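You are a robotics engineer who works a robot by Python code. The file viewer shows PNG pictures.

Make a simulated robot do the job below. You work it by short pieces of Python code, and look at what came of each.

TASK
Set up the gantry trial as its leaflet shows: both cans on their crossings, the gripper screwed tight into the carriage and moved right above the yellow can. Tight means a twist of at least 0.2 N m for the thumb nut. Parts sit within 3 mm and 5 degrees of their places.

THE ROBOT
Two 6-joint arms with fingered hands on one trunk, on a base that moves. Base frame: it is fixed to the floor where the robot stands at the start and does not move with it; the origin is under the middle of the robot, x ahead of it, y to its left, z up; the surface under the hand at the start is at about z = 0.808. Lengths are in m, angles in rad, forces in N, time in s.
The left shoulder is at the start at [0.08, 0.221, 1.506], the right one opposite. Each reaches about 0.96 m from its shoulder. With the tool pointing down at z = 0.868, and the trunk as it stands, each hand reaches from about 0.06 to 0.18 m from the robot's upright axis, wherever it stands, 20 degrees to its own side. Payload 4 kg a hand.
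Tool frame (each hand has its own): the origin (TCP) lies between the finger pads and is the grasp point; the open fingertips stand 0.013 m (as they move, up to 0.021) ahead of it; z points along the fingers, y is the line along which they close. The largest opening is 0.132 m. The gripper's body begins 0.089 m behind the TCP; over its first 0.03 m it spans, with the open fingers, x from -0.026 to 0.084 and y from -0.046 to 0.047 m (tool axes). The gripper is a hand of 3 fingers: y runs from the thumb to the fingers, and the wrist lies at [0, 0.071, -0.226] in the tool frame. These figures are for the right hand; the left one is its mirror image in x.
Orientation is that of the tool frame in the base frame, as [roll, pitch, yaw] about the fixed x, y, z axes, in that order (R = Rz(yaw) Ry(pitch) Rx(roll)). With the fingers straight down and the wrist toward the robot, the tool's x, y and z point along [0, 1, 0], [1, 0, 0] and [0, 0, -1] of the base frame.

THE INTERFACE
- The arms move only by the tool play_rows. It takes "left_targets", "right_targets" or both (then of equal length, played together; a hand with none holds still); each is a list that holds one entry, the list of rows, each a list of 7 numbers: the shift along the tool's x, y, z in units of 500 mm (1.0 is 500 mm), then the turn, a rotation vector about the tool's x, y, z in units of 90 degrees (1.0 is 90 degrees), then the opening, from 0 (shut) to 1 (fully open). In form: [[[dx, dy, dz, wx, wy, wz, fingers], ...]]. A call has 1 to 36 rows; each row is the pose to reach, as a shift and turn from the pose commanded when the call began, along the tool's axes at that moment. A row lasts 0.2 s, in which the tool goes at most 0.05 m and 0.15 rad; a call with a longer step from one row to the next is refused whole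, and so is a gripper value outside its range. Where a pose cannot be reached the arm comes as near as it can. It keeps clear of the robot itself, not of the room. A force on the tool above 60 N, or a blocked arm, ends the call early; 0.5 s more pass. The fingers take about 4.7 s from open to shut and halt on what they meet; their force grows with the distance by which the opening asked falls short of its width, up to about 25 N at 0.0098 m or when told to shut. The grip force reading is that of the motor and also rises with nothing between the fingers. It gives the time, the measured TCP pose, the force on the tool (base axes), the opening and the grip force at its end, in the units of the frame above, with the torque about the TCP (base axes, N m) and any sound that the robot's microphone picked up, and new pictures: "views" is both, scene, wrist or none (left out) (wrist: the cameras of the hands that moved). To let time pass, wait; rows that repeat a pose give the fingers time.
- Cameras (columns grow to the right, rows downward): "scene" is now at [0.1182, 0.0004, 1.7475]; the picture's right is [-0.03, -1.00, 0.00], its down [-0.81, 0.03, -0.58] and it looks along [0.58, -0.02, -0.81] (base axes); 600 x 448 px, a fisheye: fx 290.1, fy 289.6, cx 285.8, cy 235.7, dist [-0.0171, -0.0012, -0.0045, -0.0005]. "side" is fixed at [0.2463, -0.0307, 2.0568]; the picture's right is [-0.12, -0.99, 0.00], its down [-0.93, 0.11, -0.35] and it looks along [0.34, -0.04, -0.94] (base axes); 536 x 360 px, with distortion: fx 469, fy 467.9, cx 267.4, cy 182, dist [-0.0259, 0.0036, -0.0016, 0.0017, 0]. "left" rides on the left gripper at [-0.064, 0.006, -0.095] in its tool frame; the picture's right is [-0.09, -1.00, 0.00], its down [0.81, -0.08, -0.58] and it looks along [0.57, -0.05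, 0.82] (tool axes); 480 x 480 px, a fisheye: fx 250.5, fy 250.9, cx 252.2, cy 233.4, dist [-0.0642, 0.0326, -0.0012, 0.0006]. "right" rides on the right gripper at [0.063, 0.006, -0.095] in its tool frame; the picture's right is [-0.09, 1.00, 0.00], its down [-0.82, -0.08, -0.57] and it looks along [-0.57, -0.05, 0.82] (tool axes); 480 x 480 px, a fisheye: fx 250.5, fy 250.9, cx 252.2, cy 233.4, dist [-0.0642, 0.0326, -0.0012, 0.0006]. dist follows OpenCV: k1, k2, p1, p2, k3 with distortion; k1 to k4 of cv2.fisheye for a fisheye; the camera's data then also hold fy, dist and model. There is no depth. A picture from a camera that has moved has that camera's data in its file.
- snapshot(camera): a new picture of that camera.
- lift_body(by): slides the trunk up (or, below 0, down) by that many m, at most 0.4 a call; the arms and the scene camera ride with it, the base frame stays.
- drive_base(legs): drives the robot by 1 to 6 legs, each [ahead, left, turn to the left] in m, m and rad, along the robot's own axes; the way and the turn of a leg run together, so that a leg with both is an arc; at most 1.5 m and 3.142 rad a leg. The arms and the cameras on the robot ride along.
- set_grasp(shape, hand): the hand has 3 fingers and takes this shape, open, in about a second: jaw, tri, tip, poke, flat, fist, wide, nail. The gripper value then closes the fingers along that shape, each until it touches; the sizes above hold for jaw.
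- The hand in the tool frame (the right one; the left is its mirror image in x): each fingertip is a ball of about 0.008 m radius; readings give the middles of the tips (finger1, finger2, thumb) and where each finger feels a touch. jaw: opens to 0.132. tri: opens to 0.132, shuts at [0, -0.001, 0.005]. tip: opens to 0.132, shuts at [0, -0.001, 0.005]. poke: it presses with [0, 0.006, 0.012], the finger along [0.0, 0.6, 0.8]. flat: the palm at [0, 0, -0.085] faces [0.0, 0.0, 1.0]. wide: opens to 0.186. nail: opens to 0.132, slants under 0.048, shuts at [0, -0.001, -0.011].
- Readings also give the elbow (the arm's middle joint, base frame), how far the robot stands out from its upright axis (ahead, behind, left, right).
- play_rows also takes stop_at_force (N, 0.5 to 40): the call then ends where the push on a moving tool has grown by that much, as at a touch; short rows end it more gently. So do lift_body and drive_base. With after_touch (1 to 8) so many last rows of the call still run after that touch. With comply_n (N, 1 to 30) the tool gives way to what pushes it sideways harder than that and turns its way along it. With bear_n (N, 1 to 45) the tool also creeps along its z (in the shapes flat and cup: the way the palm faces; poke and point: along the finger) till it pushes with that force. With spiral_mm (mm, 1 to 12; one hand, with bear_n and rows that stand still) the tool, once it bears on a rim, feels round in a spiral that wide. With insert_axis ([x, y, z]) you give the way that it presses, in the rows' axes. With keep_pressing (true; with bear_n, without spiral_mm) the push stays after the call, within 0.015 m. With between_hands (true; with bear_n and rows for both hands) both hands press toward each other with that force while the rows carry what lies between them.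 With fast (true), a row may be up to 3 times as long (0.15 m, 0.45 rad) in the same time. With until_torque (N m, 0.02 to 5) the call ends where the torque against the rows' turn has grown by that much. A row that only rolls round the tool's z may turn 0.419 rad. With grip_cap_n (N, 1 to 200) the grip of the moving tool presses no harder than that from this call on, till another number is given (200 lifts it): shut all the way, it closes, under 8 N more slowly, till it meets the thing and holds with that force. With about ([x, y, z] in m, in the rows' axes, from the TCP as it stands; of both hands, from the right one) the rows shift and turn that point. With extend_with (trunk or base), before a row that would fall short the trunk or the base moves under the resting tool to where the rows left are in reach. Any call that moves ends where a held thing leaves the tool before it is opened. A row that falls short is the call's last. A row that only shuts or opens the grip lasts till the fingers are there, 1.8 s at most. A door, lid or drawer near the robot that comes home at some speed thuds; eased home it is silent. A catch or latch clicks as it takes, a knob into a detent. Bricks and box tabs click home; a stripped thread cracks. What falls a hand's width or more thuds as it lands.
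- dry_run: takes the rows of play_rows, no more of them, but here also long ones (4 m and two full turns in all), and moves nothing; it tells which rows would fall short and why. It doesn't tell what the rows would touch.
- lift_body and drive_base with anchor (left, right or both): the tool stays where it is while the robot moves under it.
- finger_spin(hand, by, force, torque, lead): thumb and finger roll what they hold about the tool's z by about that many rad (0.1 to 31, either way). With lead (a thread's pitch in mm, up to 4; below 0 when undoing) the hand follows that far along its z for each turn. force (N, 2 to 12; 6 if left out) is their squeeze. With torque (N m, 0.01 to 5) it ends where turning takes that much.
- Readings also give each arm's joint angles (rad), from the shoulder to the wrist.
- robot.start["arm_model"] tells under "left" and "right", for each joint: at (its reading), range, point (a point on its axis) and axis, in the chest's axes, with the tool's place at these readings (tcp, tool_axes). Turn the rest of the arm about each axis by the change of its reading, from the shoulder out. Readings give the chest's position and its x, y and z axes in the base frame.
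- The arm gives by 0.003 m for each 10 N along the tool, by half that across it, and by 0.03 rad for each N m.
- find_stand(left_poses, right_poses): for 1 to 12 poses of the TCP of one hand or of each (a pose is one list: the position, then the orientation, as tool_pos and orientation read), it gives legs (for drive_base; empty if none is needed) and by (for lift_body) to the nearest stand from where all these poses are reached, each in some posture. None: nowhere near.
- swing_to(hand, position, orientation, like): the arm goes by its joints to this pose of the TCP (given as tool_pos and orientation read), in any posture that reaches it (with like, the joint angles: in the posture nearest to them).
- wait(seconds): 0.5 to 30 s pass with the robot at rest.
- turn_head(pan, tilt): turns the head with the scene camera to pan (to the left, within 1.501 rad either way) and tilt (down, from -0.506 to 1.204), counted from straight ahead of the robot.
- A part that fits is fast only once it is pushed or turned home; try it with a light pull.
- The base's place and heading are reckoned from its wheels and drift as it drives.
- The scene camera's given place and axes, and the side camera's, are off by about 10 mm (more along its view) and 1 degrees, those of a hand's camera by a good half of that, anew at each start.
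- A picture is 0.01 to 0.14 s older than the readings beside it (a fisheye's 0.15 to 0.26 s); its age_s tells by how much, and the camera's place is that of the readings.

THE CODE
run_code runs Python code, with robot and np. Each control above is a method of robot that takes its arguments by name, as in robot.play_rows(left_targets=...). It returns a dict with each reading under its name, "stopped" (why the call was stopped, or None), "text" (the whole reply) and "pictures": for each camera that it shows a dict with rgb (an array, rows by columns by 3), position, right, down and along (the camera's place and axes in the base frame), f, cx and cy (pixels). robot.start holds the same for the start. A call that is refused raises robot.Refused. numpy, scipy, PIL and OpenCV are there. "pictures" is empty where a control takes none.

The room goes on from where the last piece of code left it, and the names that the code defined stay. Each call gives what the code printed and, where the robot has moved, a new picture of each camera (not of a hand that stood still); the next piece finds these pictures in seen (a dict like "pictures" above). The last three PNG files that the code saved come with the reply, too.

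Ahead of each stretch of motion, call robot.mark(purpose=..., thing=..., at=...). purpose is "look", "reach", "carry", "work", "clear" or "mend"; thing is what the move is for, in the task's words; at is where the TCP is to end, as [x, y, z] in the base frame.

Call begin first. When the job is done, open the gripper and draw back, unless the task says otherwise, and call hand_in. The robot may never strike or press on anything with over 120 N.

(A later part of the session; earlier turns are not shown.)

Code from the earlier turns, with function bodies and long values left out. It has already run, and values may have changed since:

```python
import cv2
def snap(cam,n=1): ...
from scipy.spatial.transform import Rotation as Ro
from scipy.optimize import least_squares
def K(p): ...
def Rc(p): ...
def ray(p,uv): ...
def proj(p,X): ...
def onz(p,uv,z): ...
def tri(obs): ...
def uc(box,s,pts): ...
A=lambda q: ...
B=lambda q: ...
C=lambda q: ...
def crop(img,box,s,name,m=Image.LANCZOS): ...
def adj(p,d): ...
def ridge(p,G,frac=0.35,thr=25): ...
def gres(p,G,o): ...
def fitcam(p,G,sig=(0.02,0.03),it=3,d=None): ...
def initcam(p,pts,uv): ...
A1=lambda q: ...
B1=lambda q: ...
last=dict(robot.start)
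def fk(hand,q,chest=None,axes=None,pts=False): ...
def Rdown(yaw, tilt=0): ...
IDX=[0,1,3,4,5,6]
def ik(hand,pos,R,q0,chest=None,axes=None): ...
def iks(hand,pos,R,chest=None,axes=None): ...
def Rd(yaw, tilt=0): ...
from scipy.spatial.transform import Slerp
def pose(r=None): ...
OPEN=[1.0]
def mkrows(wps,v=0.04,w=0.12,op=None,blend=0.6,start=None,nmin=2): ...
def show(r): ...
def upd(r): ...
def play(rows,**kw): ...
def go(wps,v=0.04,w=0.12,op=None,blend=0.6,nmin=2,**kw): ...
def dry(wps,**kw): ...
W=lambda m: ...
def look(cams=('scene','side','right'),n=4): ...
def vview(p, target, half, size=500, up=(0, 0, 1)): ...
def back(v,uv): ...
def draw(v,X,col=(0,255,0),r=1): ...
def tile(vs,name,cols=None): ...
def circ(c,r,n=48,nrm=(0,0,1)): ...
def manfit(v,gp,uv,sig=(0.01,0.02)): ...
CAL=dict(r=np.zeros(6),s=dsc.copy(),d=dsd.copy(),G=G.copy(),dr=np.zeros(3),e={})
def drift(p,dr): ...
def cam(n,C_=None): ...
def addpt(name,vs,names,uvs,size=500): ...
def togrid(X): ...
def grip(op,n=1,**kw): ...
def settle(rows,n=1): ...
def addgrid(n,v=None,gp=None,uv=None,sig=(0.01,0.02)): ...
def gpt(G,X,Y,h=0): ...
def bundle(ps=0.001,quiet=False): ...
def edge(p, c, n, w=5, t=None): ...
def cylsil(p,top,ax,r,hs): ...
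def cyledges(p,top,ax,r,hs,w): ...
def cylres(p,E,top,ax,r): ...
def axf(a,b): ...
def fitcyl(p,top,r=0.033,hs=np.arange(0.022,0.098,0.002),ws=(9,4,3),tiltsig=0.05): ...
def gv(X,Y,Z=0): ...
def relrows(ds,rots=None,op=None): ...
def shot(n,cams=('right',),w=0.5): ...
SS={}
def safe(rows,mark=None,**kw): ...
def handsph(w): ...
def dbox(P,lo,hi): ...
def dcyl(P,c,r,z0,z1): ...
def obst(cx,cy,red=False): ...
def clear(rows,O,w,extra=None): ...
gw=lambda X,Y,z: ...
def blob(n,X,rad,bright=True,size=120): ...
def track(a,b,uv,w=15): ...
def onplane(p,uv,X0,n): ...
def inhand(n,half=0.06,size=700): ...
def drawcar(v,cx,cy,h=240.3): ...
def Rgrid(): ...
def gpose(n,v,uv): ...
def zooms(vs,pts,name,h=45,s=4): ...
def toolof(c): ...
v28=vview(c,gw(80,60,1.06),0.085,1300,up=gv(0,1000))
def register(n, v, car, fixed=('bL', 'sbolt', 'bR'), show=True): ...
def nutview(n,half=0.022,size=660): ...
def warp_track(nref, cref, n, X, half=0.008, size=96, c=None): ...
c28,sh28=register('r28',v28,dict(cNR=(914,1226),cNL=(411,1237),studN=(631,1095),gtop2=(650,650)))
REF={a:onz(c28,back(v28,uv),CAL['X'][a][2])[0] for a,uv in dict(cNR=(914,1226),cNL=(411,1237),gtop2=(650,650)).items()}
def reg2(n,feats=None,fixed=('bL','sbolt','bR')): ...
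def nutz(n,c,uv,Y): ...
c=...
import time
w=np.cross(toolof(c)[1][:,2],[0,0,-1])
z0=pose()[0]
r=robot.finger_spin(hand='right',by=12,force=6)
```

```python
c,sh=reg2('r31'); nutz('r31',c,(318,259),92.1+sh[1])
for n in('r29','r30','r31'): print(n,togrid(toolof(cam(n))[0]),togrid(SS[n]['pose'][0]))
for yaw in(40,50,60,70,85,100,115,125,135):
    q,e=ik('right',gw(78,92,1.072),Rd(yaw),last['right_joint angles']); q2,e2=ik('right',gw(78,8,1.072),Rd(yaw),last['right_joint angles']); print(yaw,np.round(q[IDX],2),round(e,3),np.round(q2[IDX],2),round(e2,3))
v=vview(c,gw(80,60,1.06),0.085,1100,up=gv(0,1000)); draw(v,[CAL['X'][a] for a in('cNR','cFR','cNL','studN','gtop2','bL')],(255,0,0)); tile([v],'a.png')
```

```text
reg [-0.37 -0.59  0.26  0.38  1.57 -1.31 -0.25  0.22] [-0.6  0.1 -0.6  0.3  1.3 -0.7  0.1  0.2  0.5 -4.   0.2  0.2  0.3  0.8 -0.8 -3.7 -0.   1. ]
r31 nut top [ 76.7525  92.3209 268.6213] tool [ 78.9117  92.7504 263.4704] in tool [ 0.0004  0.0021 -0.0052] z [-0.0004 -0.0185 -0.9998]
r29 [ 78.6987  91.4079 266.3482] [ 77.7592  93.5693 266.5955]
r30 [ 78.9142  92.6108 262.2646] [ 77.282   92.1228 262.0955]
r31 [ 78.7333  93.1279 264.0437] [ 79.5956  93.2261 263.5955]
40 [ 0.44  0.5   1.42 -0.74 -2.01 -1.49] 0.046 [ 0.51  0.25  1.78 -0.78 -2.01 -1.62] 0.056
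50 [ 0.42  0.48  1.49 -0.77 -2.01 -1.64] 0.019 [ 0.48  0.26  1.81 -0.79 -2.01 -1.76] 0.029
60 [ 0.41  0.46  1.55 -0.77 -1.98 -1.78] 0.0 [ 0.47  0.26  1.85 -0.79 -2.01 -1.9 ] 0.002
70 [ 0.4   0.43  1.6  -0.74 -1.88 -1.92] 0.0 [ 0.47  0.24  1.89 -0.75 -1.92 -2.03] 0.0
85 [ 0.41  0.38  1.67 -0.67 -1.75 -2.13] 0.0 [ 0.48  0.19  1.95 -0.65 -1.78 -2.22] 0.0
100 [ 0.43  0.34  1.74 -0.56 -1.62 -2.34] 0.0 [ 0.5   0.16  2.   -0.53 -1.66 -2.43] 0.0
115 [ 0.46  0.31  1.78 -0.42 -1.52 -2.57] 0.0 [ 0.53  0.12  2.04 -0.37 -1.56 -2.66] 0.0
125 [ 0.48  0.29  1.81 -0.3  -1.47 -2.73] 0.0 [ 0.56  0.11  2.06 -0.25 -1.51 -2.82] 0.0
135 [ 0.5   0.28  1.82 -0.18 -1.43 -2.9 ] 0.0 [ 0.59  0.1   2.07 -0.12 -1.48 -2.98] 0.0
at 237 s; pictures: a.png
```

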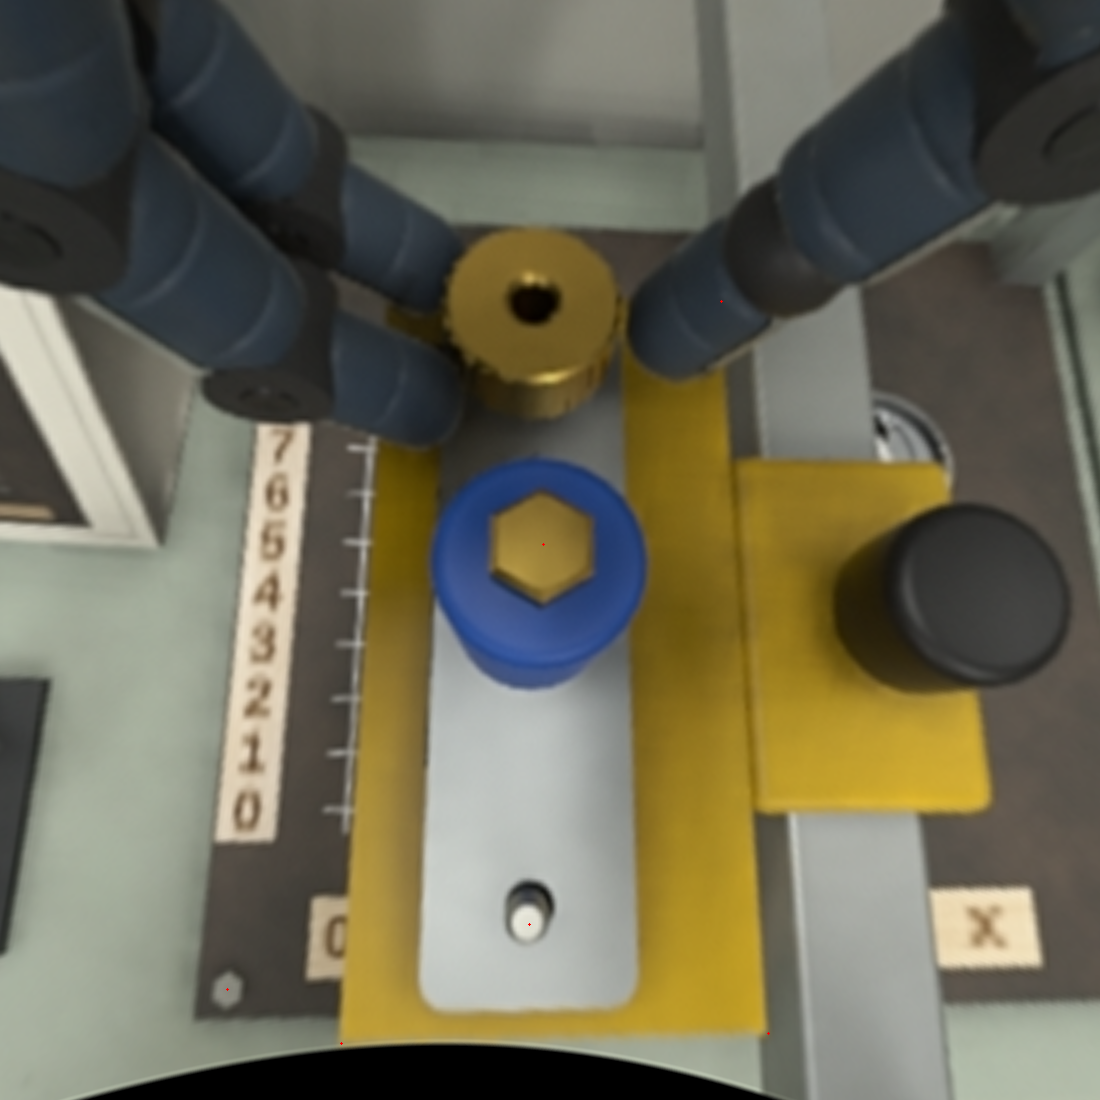

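```python
def nutuv(n):
    a=nutview('r31')['rgb']; b=nutview(n)['rgb']; m=cv2.matchTemplate(b,a[259-75:259+76,318-80:318+81],cv2.TM_CCOEFF_NORMED); iy,ix=np.unravel_index(m.argmax(),m.shape); return (ix+80,iy+75)
def spin(n,by,lead,torque,Y,force=6,feats=('cNR','cNL','ycN')):
    kw=dict(hand='right',by=by,force=force,torque=torque)
    if lead: kw['lead']=lead
    r=robot.finger_spin(**kw); upd(r)
    S=shot(n); c,sh=reg2(n,feats); nutz(n,c,nutuv(n),Y+sh[1]); tile([nutview(n,0.035,800)],'a.png'); return r
r=spin('r32',15.7,0.4,0.1,92.1)
```

```text
t 286.2 stop: the arm has no room for the strokes | pos [ 0.7196 -0.2137  1.0686] rpy [-3.129, 0.01, 2.543] F [0.0, -0.8, -0.1] M [0.03, 0.02, -0.02] w 0.0184 g 4.2 q [ 0.41  0.46  0.    1.55 -0.79 -2.01 -1.73]
   right_touch : [[0.0077, 0.0123, 0.0057], [-0.0066, 0.0107, 0.0052], [0.0021, -0.0115, 0.0048]]
   fingers rolled : 3.7
   strokes : 8
t 286.7 stop: None | pos [ 0.7196 -0.2137  1.0686] rpy [-3.129, 0.01, 2.543] F [-2.4, -1.6, 1.3] M [-0.02, 0.02, 0.07] w 0.0174 g 8.6 q [ 0.41  0.46  0.    1.55 -0.79 -2.01 -1.73]
   left_mean force : [-0.19, -0.08, -0.08]
   right_mean force : [-1.59, -0.68, 0.67]
   right_touch : [[0.0077, 0.0118, 0.0076], [-0.0073, 0.0118, 0.0057], [0.0021, -0.0128, 0.0073]]
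code36:6: RuntimeWarning: invalid value encountered in divide
  m=np.hypot(xx-c[0],yy-c[1])<size/2/2.2*1.6; lo,hi=np.percentile(g[m],20),np.percentile(g[m],95); w=np.clip((g-(lo+0.4*(hi-lo)))/(0.2*(hi-lo)),0,1)*m
Traceback (most recent call last):
  File "code60", line 8, in spin
    S=shot(n); c,sh=reg2(n,feats); nutz(n,c,nutuv(n),Y+sh[1]); tile([nutview(n,0.035,800)],'a.png'); return r
                    ~~~~^^^^^^^^^
  File "code57", line 21, in reg2
    return register(n,idv,car,fixed)
  File "code54", line 4, in register
    c0=cam(n); uf=np.array([blob(n,CAL['X'][a],0.0055)[0] for a in fixed]); Xf=np.array([CAL['X'][a] for a in fixed])
                            ~~~~^^^^^^^^^^^^^^^^^^^^^^
  File "code36", line 6, in blob
    m=np.hypot(xx-c[0],yy-c[1])<size/2/2.2*1.6; lo,hi=np.percentile(g[m],20),np.percentile(g[m],95); w=np.clip((g-(lo+0.4*(hi-lo)))/(0.2*(hi-lo)),0,1)*m
                                                      ~~~~~~~~~~~~~^^^^^^^^^
IndexError: index -1 is out of bounds for axis 0 with size 0
at 287 s; pictures: scene, right, side
```

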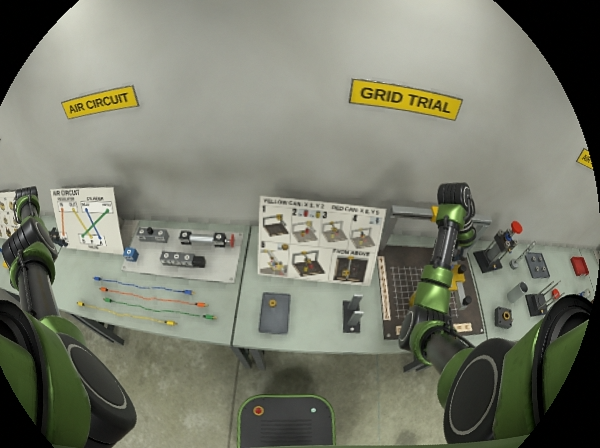

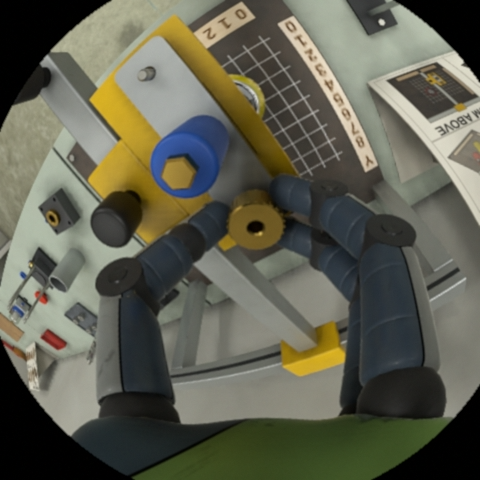

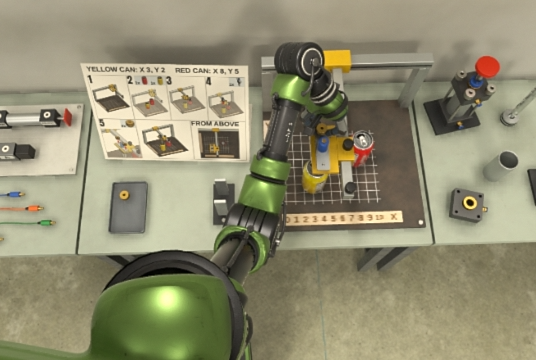

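```python
c=addgrid('r32',sig=(0.002,0.005)); a,b=toolof(c); print(togrid(a),b[:,2]); nutz('r32',c,nutuv('r32'),92.2)
for nm,uv,x in(('thumb knuckle',(119,277),0.011),('thumb dist joint',(190,240),0.004),('f1 knuckle',(392,230),0.023),('f1 dist',(329,189),0.021)):
    print(nm,b.T@(onplane(c,uv,a+b@[x,0,0],b[:,0])-a))
v32=vview(c,gw(80,60,1.06),0.095,1300,up=gv(0,1000)); draw(v32,[CAL['X'][k] for k in('cNR','cFR','cNL','studN','gtop2','bL')],(255,0,0))
draw(v32,[gw(76.9,92.2,CAL['G'][2]+h/1000) for h in (262,264,266,268,270,272)],(0,255,0)); tile([v32],'a.png')
for dz in(0,0.04,0.075):
  for yaw in(40,45,50,55,60,110):
    q,e=ik('right',gw(78,92,1.075),Rd(yaw),last['right_joint angles'],np.array(last['chest position'])+[0,0,dz]); print(dz,yaw,np.round(q[IDX],2),round(e,3))
```

```text
r32 [ 0.0011  0.0001  0.0005 -0.0001  0.0003  0.0014] 88 0.13058386520483506
[ 77.1898  91.3267 260.5203] [-0.0002 -0.0172 -0.9999]
r32 nut top [ 76.4556  92.2    268.6897] tool [ 77.1898  91.3267 260.5203] in tool [-0.0005  0.001  -0.0082] z [-0.0002 -0.0172 -0.9999]
thumb knuckle [ 0.011  -0.044  -0.0469]
thumb dist joint [ 0.004  -0.0252 -0.0194]
f1 knuckle [ 0.023   0.0401 -0.0484]
f1 dist [ 0.021   0.0295 -0.018 ]
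0 40 [ 0.44  0.5   1.42 -0.74 -2.01 -1.49] 0.048
0 45 [ 0.43  0.49  1.46 -0.76 -2.01 -1.57] 0.034
0 50 [ 0.42  0.48  1.49 -0.77 -2.01 -1.65] 0.02
0 55 [ 0.41  0.48  1.53 -0.78 -2.01 -1.72] 0.007
0 60 [ 0.41  0.46  1.56 -0.77 -1.98 -1.79] 0.0
0 110 [ 0.45  0.32  1.77 -0.47 -1.56 -2.49] 0.0
0.04 40 [ 0.43  0.49  1.35 -0.72 -2.01 -1.42] 0.025
0.04 45 [ 0.42  0.48  1.39 -0.74 -2.01 -1.5 ] 0.012
0.04 50 [ 0.41  0.47  1.43 -0.75 -2.   -1.57] 0.0
0.04 55 [ 0.41  0.45  1.46 -0.75 -1.96 -1.64] 0.0
0.04 60 [ 0.41  0.43  1.48 -0.74 -1.91 -1.71] 0.0
0.04 110 [ 0.45  0.29  1.7  -0.47 -1.46 -2.44] 0.0
0.075 40 [ 0.42  0.48  1.29 -0.7  -2.01 -1.36] 0.005
0.075 45 [ 0.41  0.47  1.33 -0.71 -1.98 -1.43] 0.0
0.075 50 [ 0.41  0.45  1.36 -0.72 -1.93 -1.51] 0.0
0.075 55 [ 0.41  0.43  1.38 -0.73 -1.89 -1.58] 0.0
0.075 60 [ 0.41  0.41  1.41 -0.72 -1.84 -1.65] 0.0
0.075 110 [ 0.45  0.26  1.63 -0.48 -1.38 -2.4 ] 0.0
at 287 s; pictures: a.png
```

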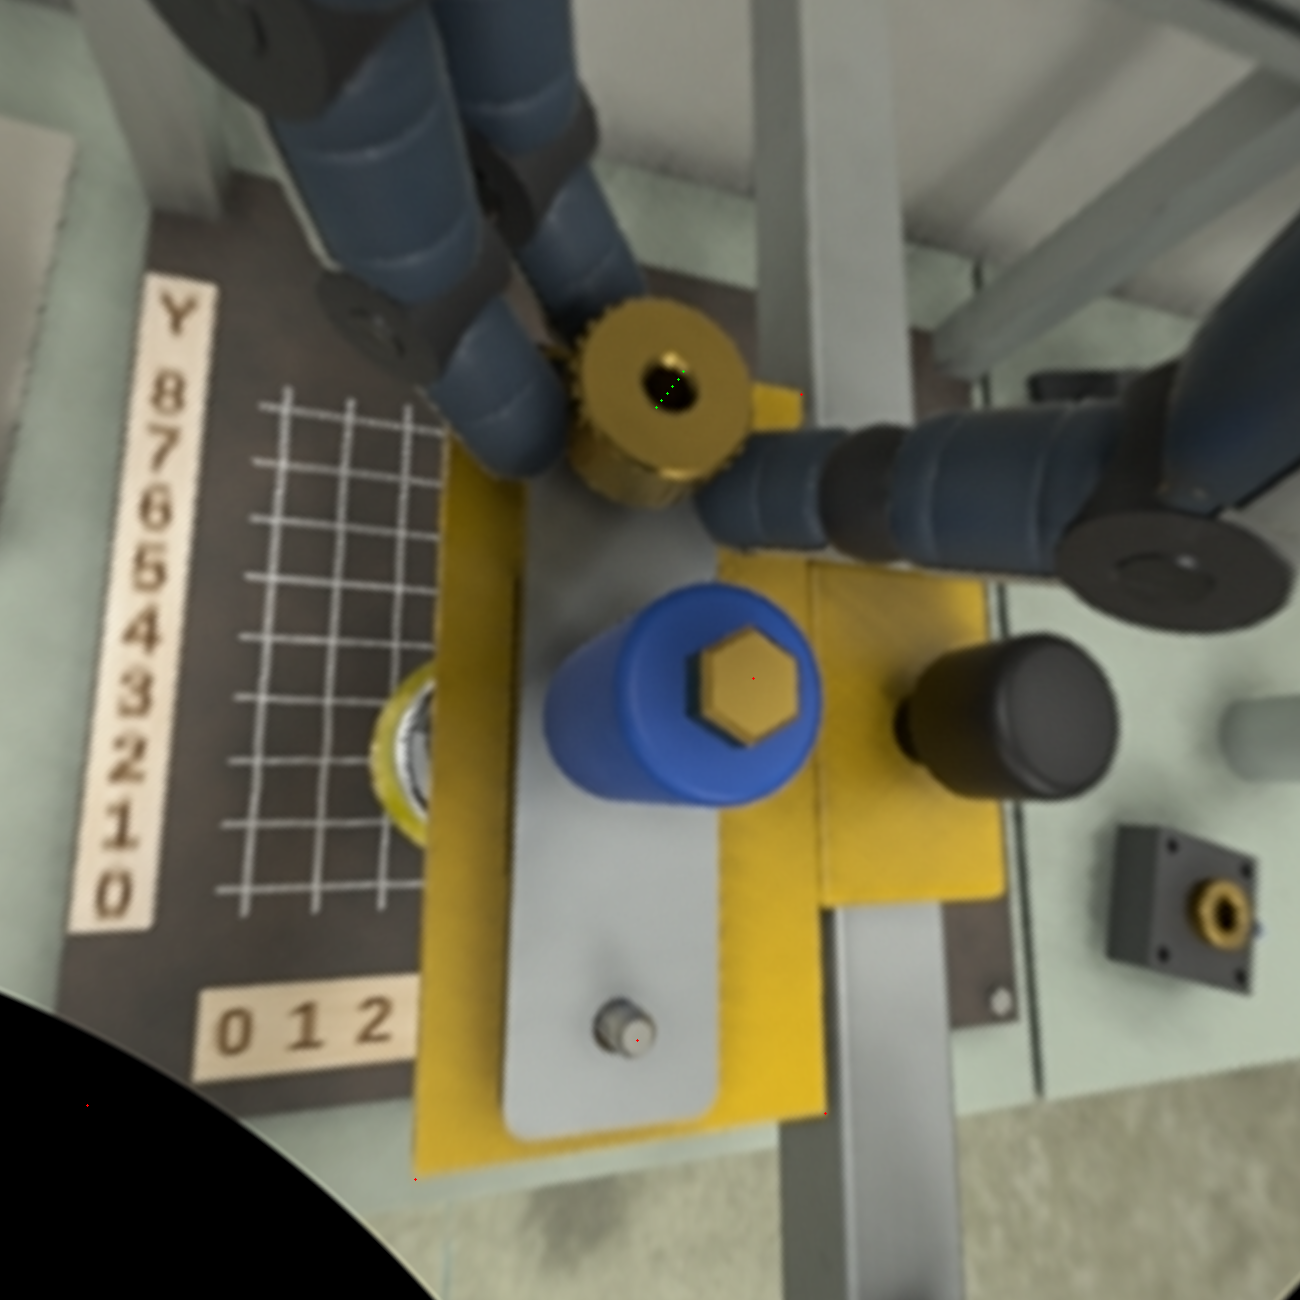

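```python
r=play(relrows([np.zeros(3),gv(0,0,3),gv(0,0,6.5)],op=W(0.036)))
r=upd(robot.lift_body(by=0.072,anchor='right'))
NC=np.array([0,0.0012,0])
def arcrows(c_w,yaw1,n,op,tilt=None):
    # from the present pose to nut centre c_w at yaw1, turning about the nut
    p,R=pose(); c0=p+R@NC; R1=Rd(yaw1); sl=Slerp([0,1],Ro.from_matrix([R,R1])); rows=[]
    for i in range(1,n+1):
        s=i/n; s=0.5*s+0.5*(3*s*s-2*s**3); Ri=sl(s).as_matrix(); pi=c0+(c_w-c0)*min(1,2*s)-Ri@NC
        rows.append([float(x) for x in(*(R.T@(pi-p)/0.5),*(Ro.from_matrix(R.T@Ri).as_rotvec()/(np.pi/2)),op)])
    return rows
cw=gw(76.8,92.1,CAL['G'][2]+0.267)
r=safe(arcrows(cw,108,8,W(0.029)))
S=shot('r33'); c=addgrid('r33',sig=(0.002,0.005)); nutz('r33',c,nutuv('r33'),92.2)
v=vview(c,gw(80,70,1.06),0.07,1000,up=gv(0,1000)); draw(v,[CAL['X'][k] for k in('cNR','cFR','cNL','studN','gtop2','bL')],(255,0,0)); tile([v],'a.png')
```

```text
t 288.8 stop: None | pos [ 0.7201 -0.2155  1.0748] rpy [-3.129, 0.01, 2.543] F [0.6, 0.0, -0.3] M [-0.02, -0.01, 0.0] w 0.0358 g 0.0 q [ 0.41  0.46  0.    1.56 -0.79 -2.02 -1.74]
   right joints allow a turn about the tool's z of : [0.0, -1.396]
t 289.2 stop: None | pos [ 0.7202 -0.2154  1.0748] rpy [-3.129, 0.01, 2.543] F [0.2, -0.1, 0.2] M [0.0, -0.01, 0.0] w 0.0358 g 0.1 q [ 0.41  0.46  0.    1.56 -0.79 -2.02 -1.74]
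   right hand out of reach, approached as far as the arm can : row 1
t 291.4 stop: None | pos [ 0.7199 -0.2135  1.0757] rpy [-3.139, 0.004, -2.822] F [-0.6, 0.1, 0.2] M [0.0, -0.02, -0.04] w 0.0289 g 0.0 q [ 0.45  0.32  0.    1.79 -0.48 -1.57 -2.47]
   right joints allow a turn about the tool's z of : [0.873, -0.524]
t 291.9 stop: None | pos [ 0.72   -0.2133  1.0756] rpy [-3.139, 0.002, -2.824] F [-0.2, -0.3, 0.5] M [-0.03, -0.02, 0.0] w 0.0289 g 0.1 q [ 0.45  0.32  0.    1.79 -0.48 -1.57 -2.47]
   left_mean force : [0.08, 0.11, -0.01]
   right_mean force : [-0.29, -0.23, 0.27]
r33 [-0.0001  0.0001  0.0001  0.      0.0001 -0.0011] 3 0.03602538523835151
r33 nut top [ 77.8812  92.2    268.7165] tool [ 77.8298  93.0703 264.8353] in tool [ 0.0008  0.0003 -0.0039] z [ 0.0032 -0.003  -1.    ]
at 292 s; pictures: scene, right, side, a.png
```

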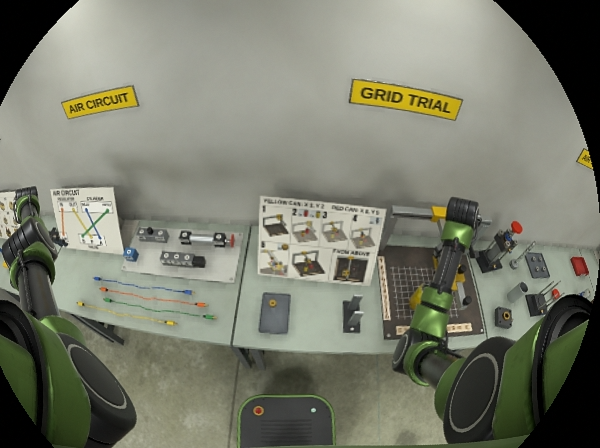

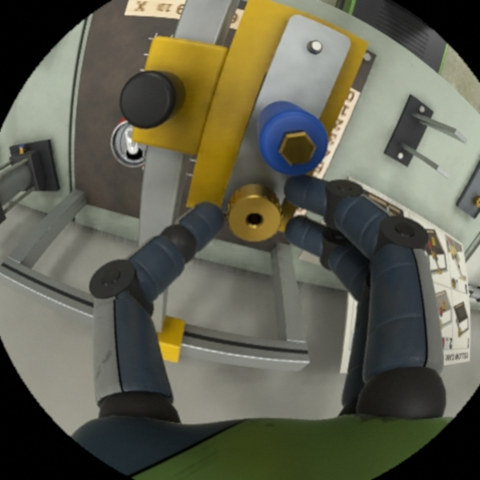

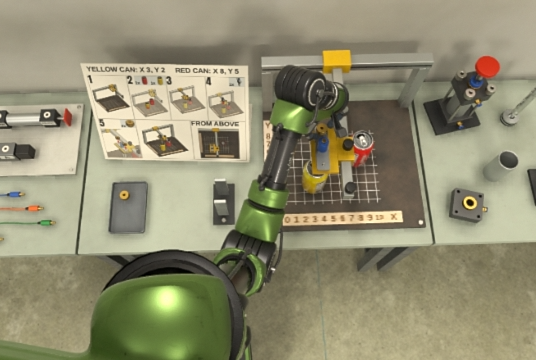

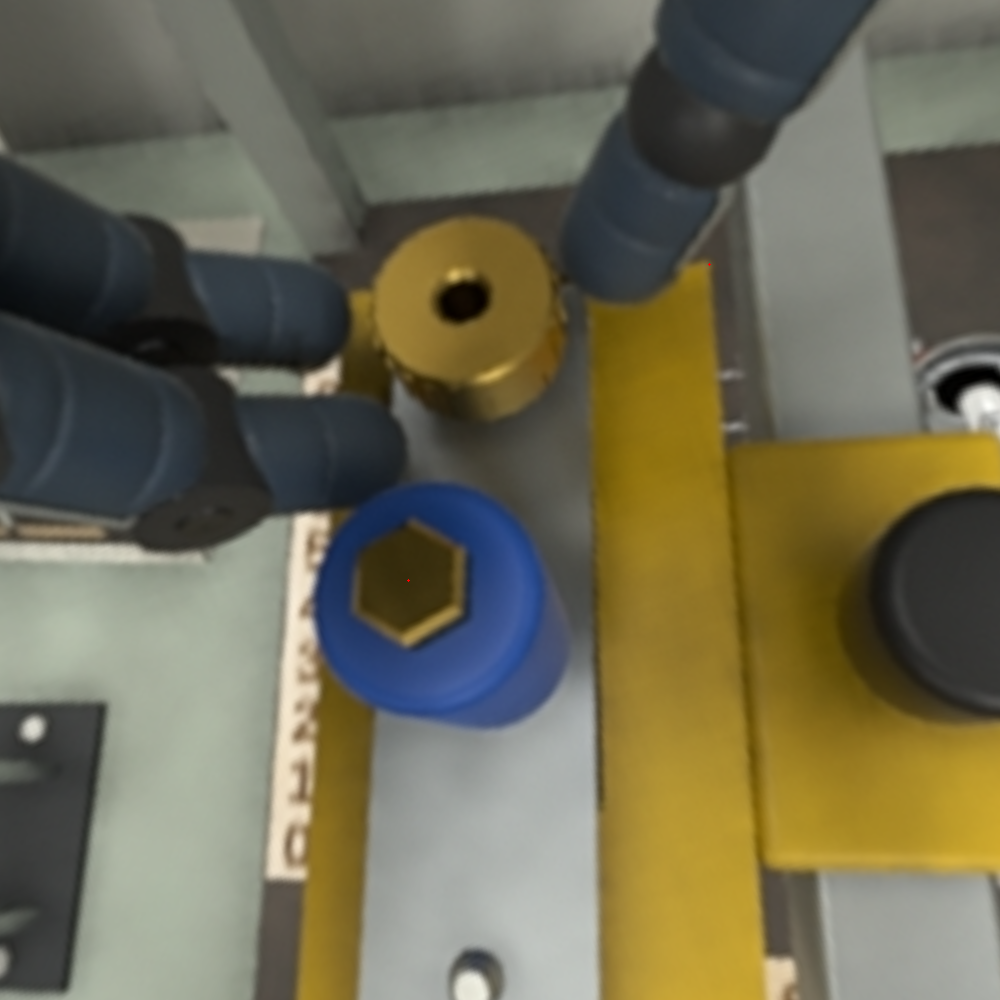

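```python
print(last['chest position'],last['trunk travel left (down, up)'])
def regcar(n,v,car):
    c0=cam(n); u=back(v,list(car.values())); X=np.array([CAL['X'][a] for a in car])
    s=least_squares(lambda x:np.r_[(proj(adj(c0,x),X)-u).ravel()/0.4,x[:3]/0.002,x[3:]/0.002],np.zeros(6),x_scale=0.001); print(np.round(s.x*1000,1),np.round(s.fun[:-6]*.4,1)); return adj(c0,s.x)
c32=regcar('r32',v32,dict(cNR=(827,1113),cNL=(414,1177),cFR=(802,392),studN=(636,1038),gtop2=(751,682)))
c33=regcar('r33',v,dict(cFR=(709,261),studN=(470,985),gtop2=(409,582)))
X,e=tri([(c32,back(nutview('r32'),nutuv('r32'))[0]),(c33,back(nutview('r33'),nutuv('r33'))[0])]); print(togrid(X),e)
for n,cc in(('r32',c32),('r33',c33)): nutz(n,cc,nutuv(n),92.1)
c28b=regcar('r28',v28,dict(cNR=(914,1226),cNL=(411,1237),studN=(631,1095))); nutz('r28',c28b,nutuv('r28'),92.1)
X,e=tri([(c32,back(v32,(636,1038))[0]),(c33,back(v,(470,985))[0])]); print('stud',togrid(X),e)
```

```text
[0.1972, 0.2794, 1.5043] [-0.757, 0.083]
[1.2 0.6 0.5 3.4 0.  1.2] [ 0.7 -0.6 -0.4 -0.1 -0.1 -0.5 -0.4 -0.3  0.2  0.7]
[-0.7  1.1 -2.2  5.4  4.3  1. ] [ 1.2 -0.8  0.3 -1.4 -0.8  1.2]
[ 77.388   93.7648 266.5291] [array([0.2, 0.3]), array([ 0.1, -0.3])]
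r32 nut top [ 76.3547  92.1    269.1148] tool [ 77.229   91.4322 260.5466] in tool [-0.0002  0.001  -0.0086] z [-0.0031 -0.0152 -0.9999]
r33 nut top [ 78.0156  92.1    269.5959] tool [ 78.2246  92.1613 267.0149] in tool [-0.      0.0002 -0.0026] z [-0.0031  0.0003 -1.    ]
[ 0.8  0.7  0.  -0.1 -0.   0.3] [ 0.   0.   0.1  0.1 -0.1 -0.1]
r28 nut top [ 77.0886  92.1    270.5922] tool [ 78.091   91.9593 266.939 ] in tool [-0.0001  0.001  -0.0036] z [ 0.0013  0.0054 -1.    ]
stud [ 76.9205   8.4892 254.3001] [array([0.3, 0.4]), array([ 0.2, -0.4])]
at 292 s; pictures: none, as the robot has not moved
```

```python
r=upd(robot.lift_body(by=0.072,anchor='right',stop_at_force=4)); print(last['chest position'])
def turnrows(deg,n,op,shift=np.zeros(3)):
    p,R=pose(); rows=[]
    for i in range(1,n+1):
        s=i/n; s=0.5*s+0.5*(3*s*s-2*s**3)
        rows.append([float(x) for x in(*(R.T@shift*s/0.5),0,0,deg*s/90,op)])
    return rows
def brief(r,tag=''):
    last.update({k:v for k,v in r.items() if k!='pictures'}); p,R=pose(r)
    print(tag,'t',r['time_s'],'c',np.round(togrid(p+R@NC),1),'yaw',round(np.degrees(np.arctan2(R[1,1],R[0,1])),1),'z',np.round(R[:2,2],3),'F',r['right_ft_force'],'M',r['right_moment'],'w',r['right_width'],'g',r['right_grip_force'],r['stopped'] or '',r.get('sound',''))
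def pl(rows,tag='',**kw):
    r=robot.play_rows(right_targets=[rows],**kw); OPEN[0]=rows[-1][6]; brief(r,tag); return r
if last['chest position'][2]>1.57:
    r=pl([[0,0,0,0,0,0,0.0]],'grip',grip_cap_n=9); print(r.get('right_touch'))
    r=pl(turnrows(60,9,0.0),'turn',about=NC.tolist(),until_torque=0.12); print(r.get('right_touch'))
```

```text
t 297.0 stop: None | pos [ 0.7202 -0.2134  1.0754] rpy [-3.139, 0.002, -2.825] F [0.0, 0.7, 0.1] M [-0.01, -0.03, 0.02] w 0.0289 g 0.1 q [ 0.45  0.26  0.    1.66 -0.49 -1.4  -2.38]
[0.1983, 0.2786, 1.5751]
grip t 298.4 c [ 77.   91.9 266.2] yaw 108.1 z [ 0.003 -0.002] F [-0.5, -1.0, -0.2] M [0.03, -0.02, 0.02] w 0.0173 g 6.7  
[[0.0067, 0.0119, 0.005], [-0.007, 0.0115, 0.0051], [0.0002, -0.0106, 0.0034]]
turn t 300.8 c [ 76.3  93.2 266.5] yaw 48.3 z [ 0.001 -0.   ] F [-0.5, -0.1, 0.0] M [0.01, 0.0, 0.03] w 0.0172 g 9.1  
[[0.0085, 0.0111, 0.0048], [-0.0082, 0.0101, 0.0056], [-0.0011, -0.0112, 0.004]]
at 301 s; pictures: scene, right, left, side
```

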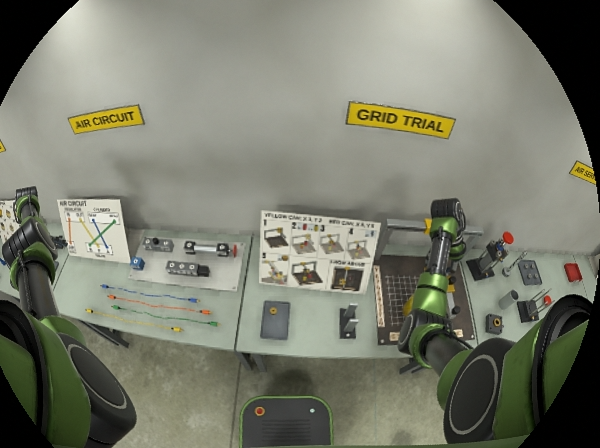

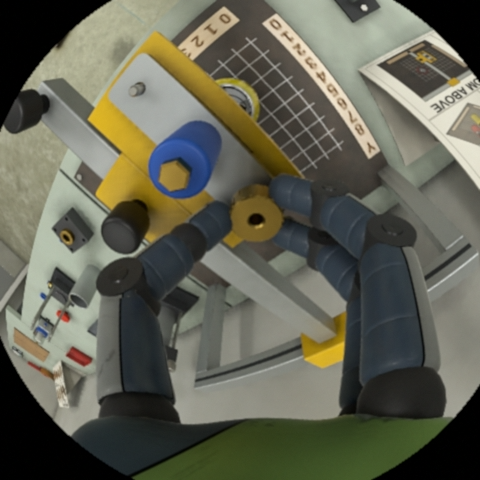

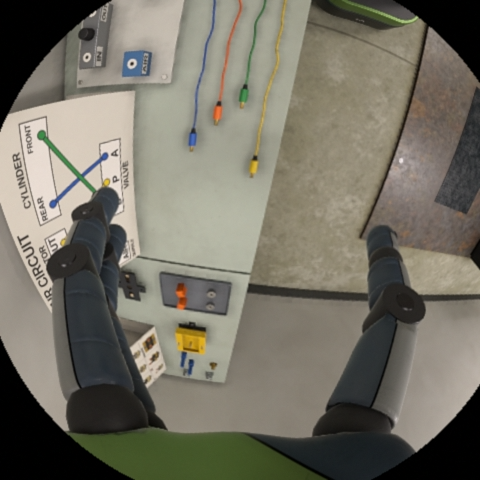

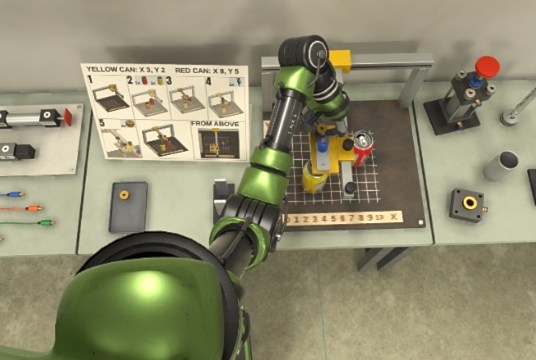

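```python
def nutz2(n,X0,Y0):
    c=addgrid(n,sig=(0.002,0.004)); d=ray(c,back(nutview(n),nutuv(n)))[0]; o=c['position']; t=((gw(X0,Y0,0)-o)[:2]@d[:2])/(d[:2]@d[:2]); X=o+t*d; a,b=toolof(c)
    sh=[]
    for k in('cNL','cNR'):
        try:
            u,q=warp_track('r28',c28,n,REF[k],half=0.008,c=c); sh.append((k,np.round(togrid(onz(c,u,REF[k][2])[0])-togrid(CAL['X'][k]),1)[:2],round(float(q),2)))
        except Exception as e: pass
    print(n,'nut top',togrid(X),'in tool',b.T@(X-a),'carriage',sh)
S=shot('r34'); nutz2('r34',76.9,92.5)
def strokes(k,deg=60,dz=0.00012,tq=0.12,nb=5,nf=8):
    for i in range(k):
        o=W(0.028); rows=[[0,0,0,0,0,0,o]]+turnrows(-deg,nb,o); rows.append(rows[-1][:6]+[0.0])
        r=robot.play_rows(right_targets=[rows],about=NC.tolist()); OPEN[0]=0.0; last.update({a:b for a,b in r.items() if a!='pictures'})
        if r['stopped'] or np.linalg.norm(r['right_ft_force'])>5 or not 0.015<r['right_width']<0.023: brief(r,'BACK'); return r
        r=pl(turnrows(deg,nf,0.0,np.array([0,0,-dz])),'turn%d'%i,about=NC.tolist(),until_torque=tq)
        if r['stopped'] or np.linalg.norm(r['right_ft_force'])>5 or abs(r['right_moment'][2])>0.09: return r
    return r
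r=strokes(6)
S=shot('r35'); nutz2('r35',76.9,92.5); tile([nutview('r34'),nutview('r35')],'a.png')
```

```text
t 301.3 stop: None | pos [ 0.7203 -0.2132  1.0758] rpy [-3.14, 0.001, 2.415] F [-1.5, 0.9, -0.2] M [0.06, -0.01, 0.02] w 0.0172 g 8.6 q [ 0.42  0.44  0.    1.38 -0.72 -1.96 -1.5 ]
   left_mean force : [0.15, -0.23, -0.05]
   right_mean force : [-0.85, 0.28, 0.17]
   right_touch : [[0.0086, 0.0107, 0.0049], [-0.0084, 0.0102, 0.0053], [-0.0004, -0.0112, 0.0037]]
r34 [-0.0009 -0.0001 -0.0001  0.0007  0.0014  0.0014] 96 0.14089009023144974
r34 nut top [ 77.2134  92.2385 267.8644] in tool [-0.0008  0.0011 -0.0016] carriage [('cNL', array([ 0.6, -1.1]), 0.2), ('cNR', array([-0.3,  2.8]), 0.57)]
turn0 t 307.0 c [ 77.3  91.2 267.1] yaw 48.1 z [ 0.003 -0.   ] F [-0.8, -0.5, 0.3] M [0.03, 0.01, 0.03] w 0.0155 g 9.5  
turn1 t 312.8 c [ 75.6  92.1 266. ] yaw 48.3 z [ 0.001 -0.008] F [-1.8, 0.3, 0.1] M [0.01, 0.0, 0.06] w 0.017 g 9.4  
turn2 t 318.8 c [ 77.4  90.7 266.1] yaw 48.7 z [ 0.005 -0.009] F [-0.7, 0.8, 0.6] M [0.02, -0.02, 0.03] w 0.0173 g 9.0  
turn3 t 324.3 c [ 75.7  92.5 265.9] yaw 48.1 z [ 0.004 -0.007] F [0.5, -0.8, -0.3] M [-0.01, -0.01, 0.01] w 0.0164 g 6.1  
turn4 t 330.2 c [ 76.4  91.  265.2] yaw 48.4 z [ 0.005 -0.001] F [0.6, -0.3, 0.0] M [-0.01, -0.03, 0.05] w 0.0166 g 9.1  
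turn5 t 336.1 c [ 76.6  92.8 266.1] yaw 48.5 z [ 0.006 -0.009] F [-0.4, -1.6, -0.6] M [-0.02, 0.03, 0.01] w 0.0152 g 9.4  
t 336.6 stop: None | pos [ 0.7198 -0.2134  1.0754] rpy [-3.138, 0.008, 2.419] F [-1.0, -2.6, -0.4] M [-0.03, -0.02, 0.04] w 0.0152 g 8.4 q [ 0.41  0.44  0.    1.39 -0.73 -1.96 -1.5 ]
   left_mean force : [0.12, -0.17, -0.04]
   right_mean force : [-0.19, -2.25, -0.31]
   right_touch : [[0.0081, 0.0112, 0.0054], [-0.0077, 0.0113, 0.0043], [-0.0003, -0.0111, 0.004]]
r35 [ 0.001  -0.0006 -0.0009 -0.0002 -0.0003  0.0011] 94 0.14376725052651523
r35 nut top [ 76.4066  92.9119 267.3887] in tool [-0.0007  0.0013 -0.0013] carriage [('cNL', array([ 0.1, -0.8]), 0.2), ('cNR', array([-0.5,  2.8]), 0.56)]
at 337 s; pictures: scene, side, a.png
```

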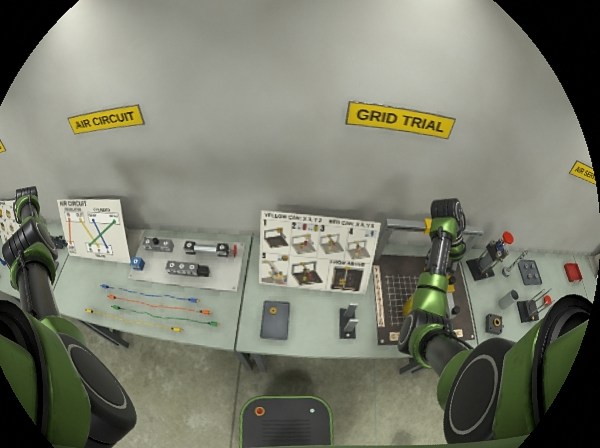

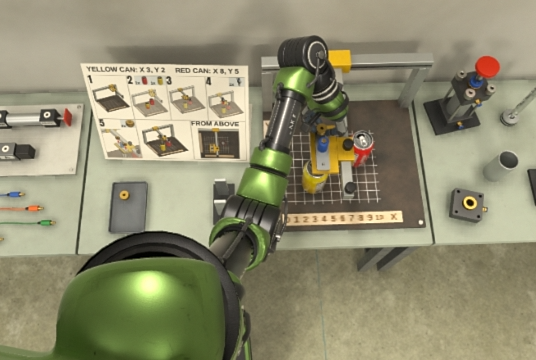

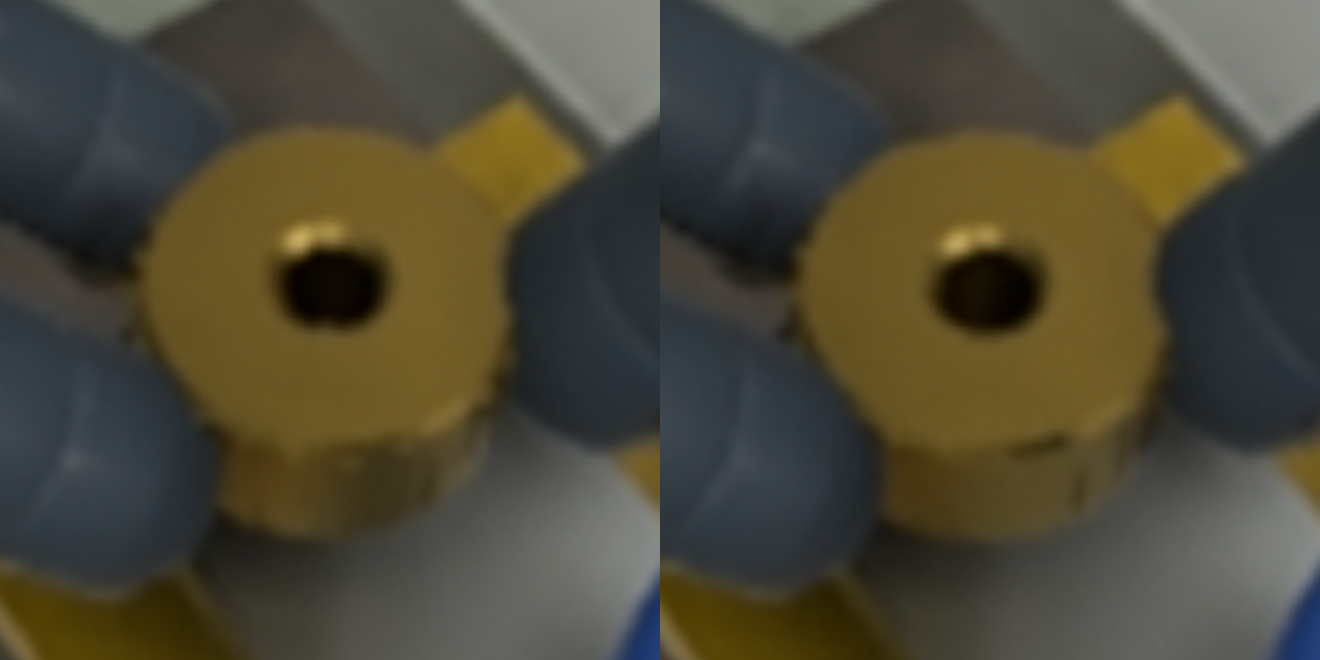

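```python
r=strokes(12,dz=0.00016)
S=shot('r36'); nutz2('r36',76.9,92.5); tile([nutview('r35'),nutview('r36')],'a.png')
```

```text
turn0 t 342.3 c [ 76.7  90.9 264.3] yaw 48.1 z [ 0.005 -0.008] F [0.7, -2.8, 0.1] M [-0.03, 0.0, 0.04] w 0.0161 g 8.9  
turn1 t 348.1 c [ 76.5  90.2 265.9] yaw 48.4 z [ 0.001 -0.006] F [0.2, -2.5, -0.1] M [-0.04, 0.01, 0.02] w 0.0162 g 9.8  
turn2 t 353.8 c [ 77.6  92.2 265.3] yaw 48.4 z [ 0.006 -0.003] F [1.7, 0.1, -0.9] M [-0.02, -0.01, 0.01] w 0.0199 g 8.9  
turn3 t 359.5 c [ 78.   91.2 264.5] yaw 48.4 z [ 0.004 -0.008] F [-1.4, -0.5, 0.6] M [0.02, -0.01, 0.1] w 0.0175 g 9.1  
t 360.0 stop: None | pos [ 0.7181 -0.2147  1.0738] rpy [-3.138, 0.007, 2.415] F [-2.0, -0.8, 0.2] M [0.04, 0.0, 0.1] w 0.0175 g 8.8 q [ 0.42  0.44  0.    1.39 -0.73 -1.95 -1.49]
   left_mean force : [-0.13, 0.03, 0.18]
   right_mean force : [-1.0, -0.31, 0.85]
   right_touch : [[0.0078, 0.0109, 0.0044], [-0.0068, 0.0107, 0.0053], [0.0016, -0.0104, 0.0044]]
r36 [-0.0002 -0.0013 -0.0011 -0.     -0.0007 -0.0004] 94 0.14146763958134434
r36 nut top [ 76.5136  92.8206 266.4961] in tool [-0.0008  0.0016 -0.0009] carriage [('cNL', array([ 0.1, -0.8]), 0.2), ('cNR', array([-0.6,  2.8]), 0.56)]
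at 360 s; pictures: scene, side, a.png
```

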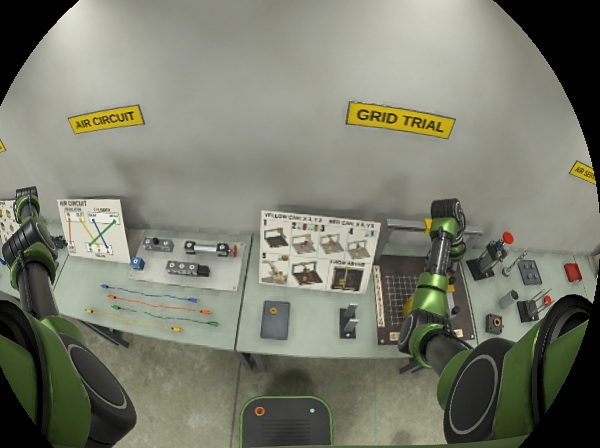

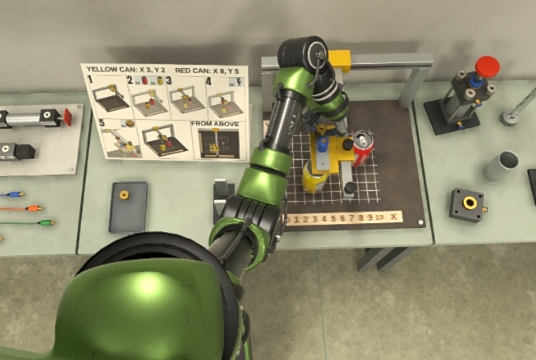

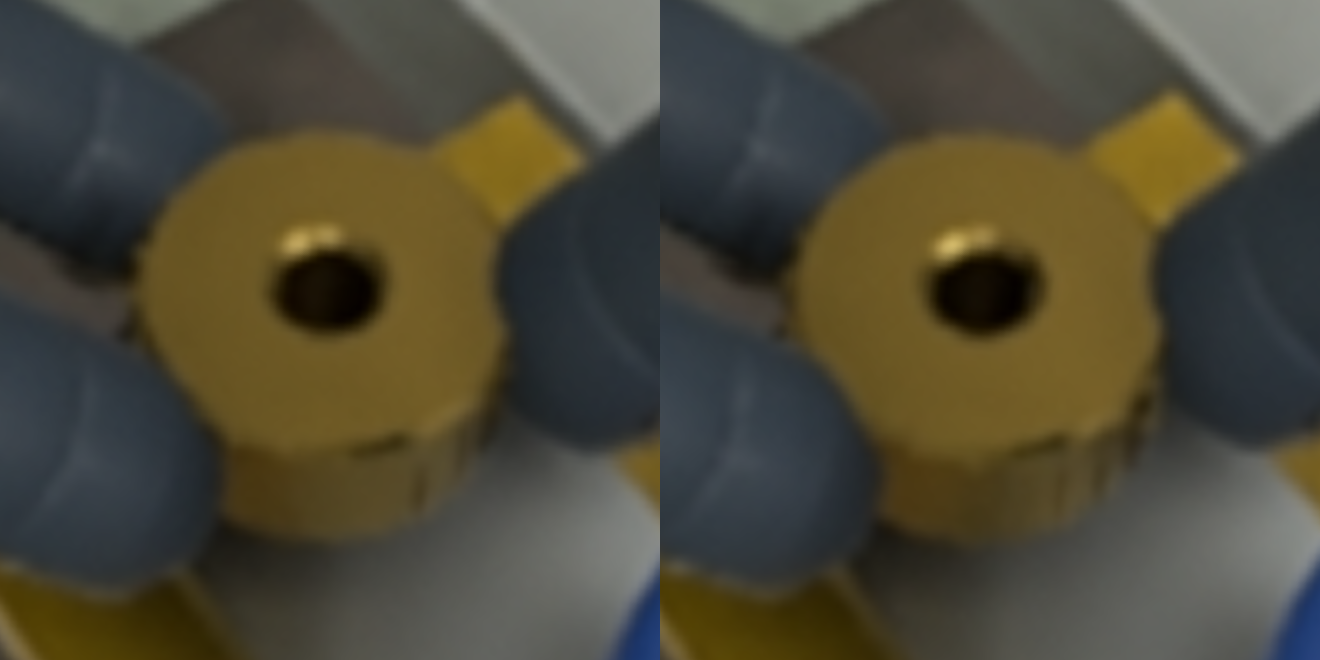

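```python
o=W(0.028); rows=[[0,0,0,0,0,0,o]]+turnrows(-58,5,o,np.array([0,0,-0.0025])); rows+=[rows[-1][:6]+[0.0]]*2
r=pl(rows,'back',about=NC.tolist(),grip_cap_n=24); print(r.get('right_touch'))
def slow(deg,step): return [[0,0,0,0,0,float(a/90),0.0] for a in np.arange(step,deg+1e-6,step)]
r=pl(slow(56,2),'tight',about=NC.tolist(),until_torque=0.25); print(r.get('right_touch')); print([l for l in r['text'].split('\n') if 'sound' in l])
def mz(n=3):
    M=[]
    for i in range(n):
        r=robot.snapshot(camera='right'); 
        if 'right_moment' in r: M.append(r['right_moment'])
    return M
print(mz())
```

```text
back t 363.8 c [ 77.4  91.2 262.1] yaw 106.1 z [ 0.002 -0.002] F [-0.5, -1.7, 0.2] M [0.07, 0.02, 0.02] w 0.0167 g 24.1  
[[0.0079, 0.0119, 0.0043], [-0.0081, 0.0115, 0.0049], [-0.0001, -0.0104, 0.0029]]
tight t 371.4 c [ 75.7  90.5 260.5] yaw 70.3 z [-0.004 -0.002] F [-1.8, -1.2, -0.3] M [0.03, 0.02, 0.16] w 0.0159 g 24.2 stopped in row 21 (right hand): the torque grew by the amount asked; the commanded pose is now the measured one 
[[0.007, 0.0109, 0.0059], [-0.0095, 0.0106, 0.0047], [0.0003, -0.0108, 0.0027]]
[]
[]
at 371 s; pictures: scene, right, side
```

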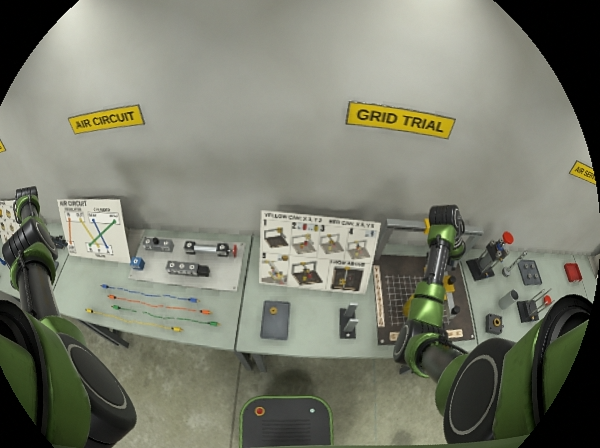

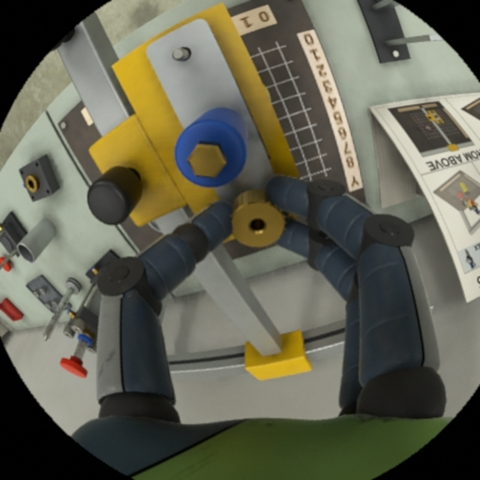

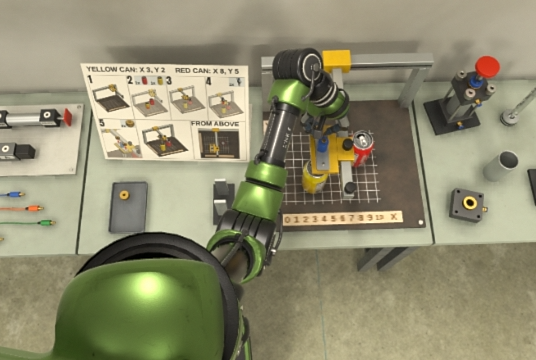

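```python
r=pl(slow(14,2),'tight',about=NC.tolist(),until_torque=0.25); print(r.get('right_touch'))
S=shot('r37'); nutz2('r37',76.9,92.5); tile([nutview('r36'),nutview('r37')],'a.png')
```

```text
tight t 373.5 c [ 75.3  90.3 260.4] yaw 56.7 z [-0.005 -0.004] F [-2.0, 0.2, 0.2] M [0.03, -0.05, 0.33] w 0.0164 g 24.0  
[[0.0076, 0.0105, 0.0044], [-0.0089, 0.0108, 0.0062], [0.0013, -0.0114, 0.0036]]
t 374.0 stop: None | pos [ 0.7176 -0.2121  1.0698] rpy [-3.137, -0.003, 2.556] F [-1.4, 0.4, 1.4] M [0.02, 0.01, 0.32] w 0.0164 g 24.4 q [ 0.41  0.41  0.    1.42 -0.73 -1.88 -1.61]
   left_mean force : [-0.21, -0.43, -0.03]
   right_mean force : [-0.6, 0.66, 0.8]
   right_touch : [[0.0081, 0.0105, 0.004], [-0.0087, 0.0107, 0.0054], [0.0013, -0.0111, 0.0031]]
r37 [ 0.0011 -0.0002 -0.      0.0001 -0.0002 -0.0014] 86 0.12866422544689832
r37 nut top [ 75.9297  93.0943 266.3608] in tool [-0.0028  0.0018 -0.0043] carriage [('cNL', array([-2.9, -3.6]), 0.31), ('cNR', array([-1.5,  1.3]), 0.6)]
at 374 s; pictures: scene, right, side, a.png
```

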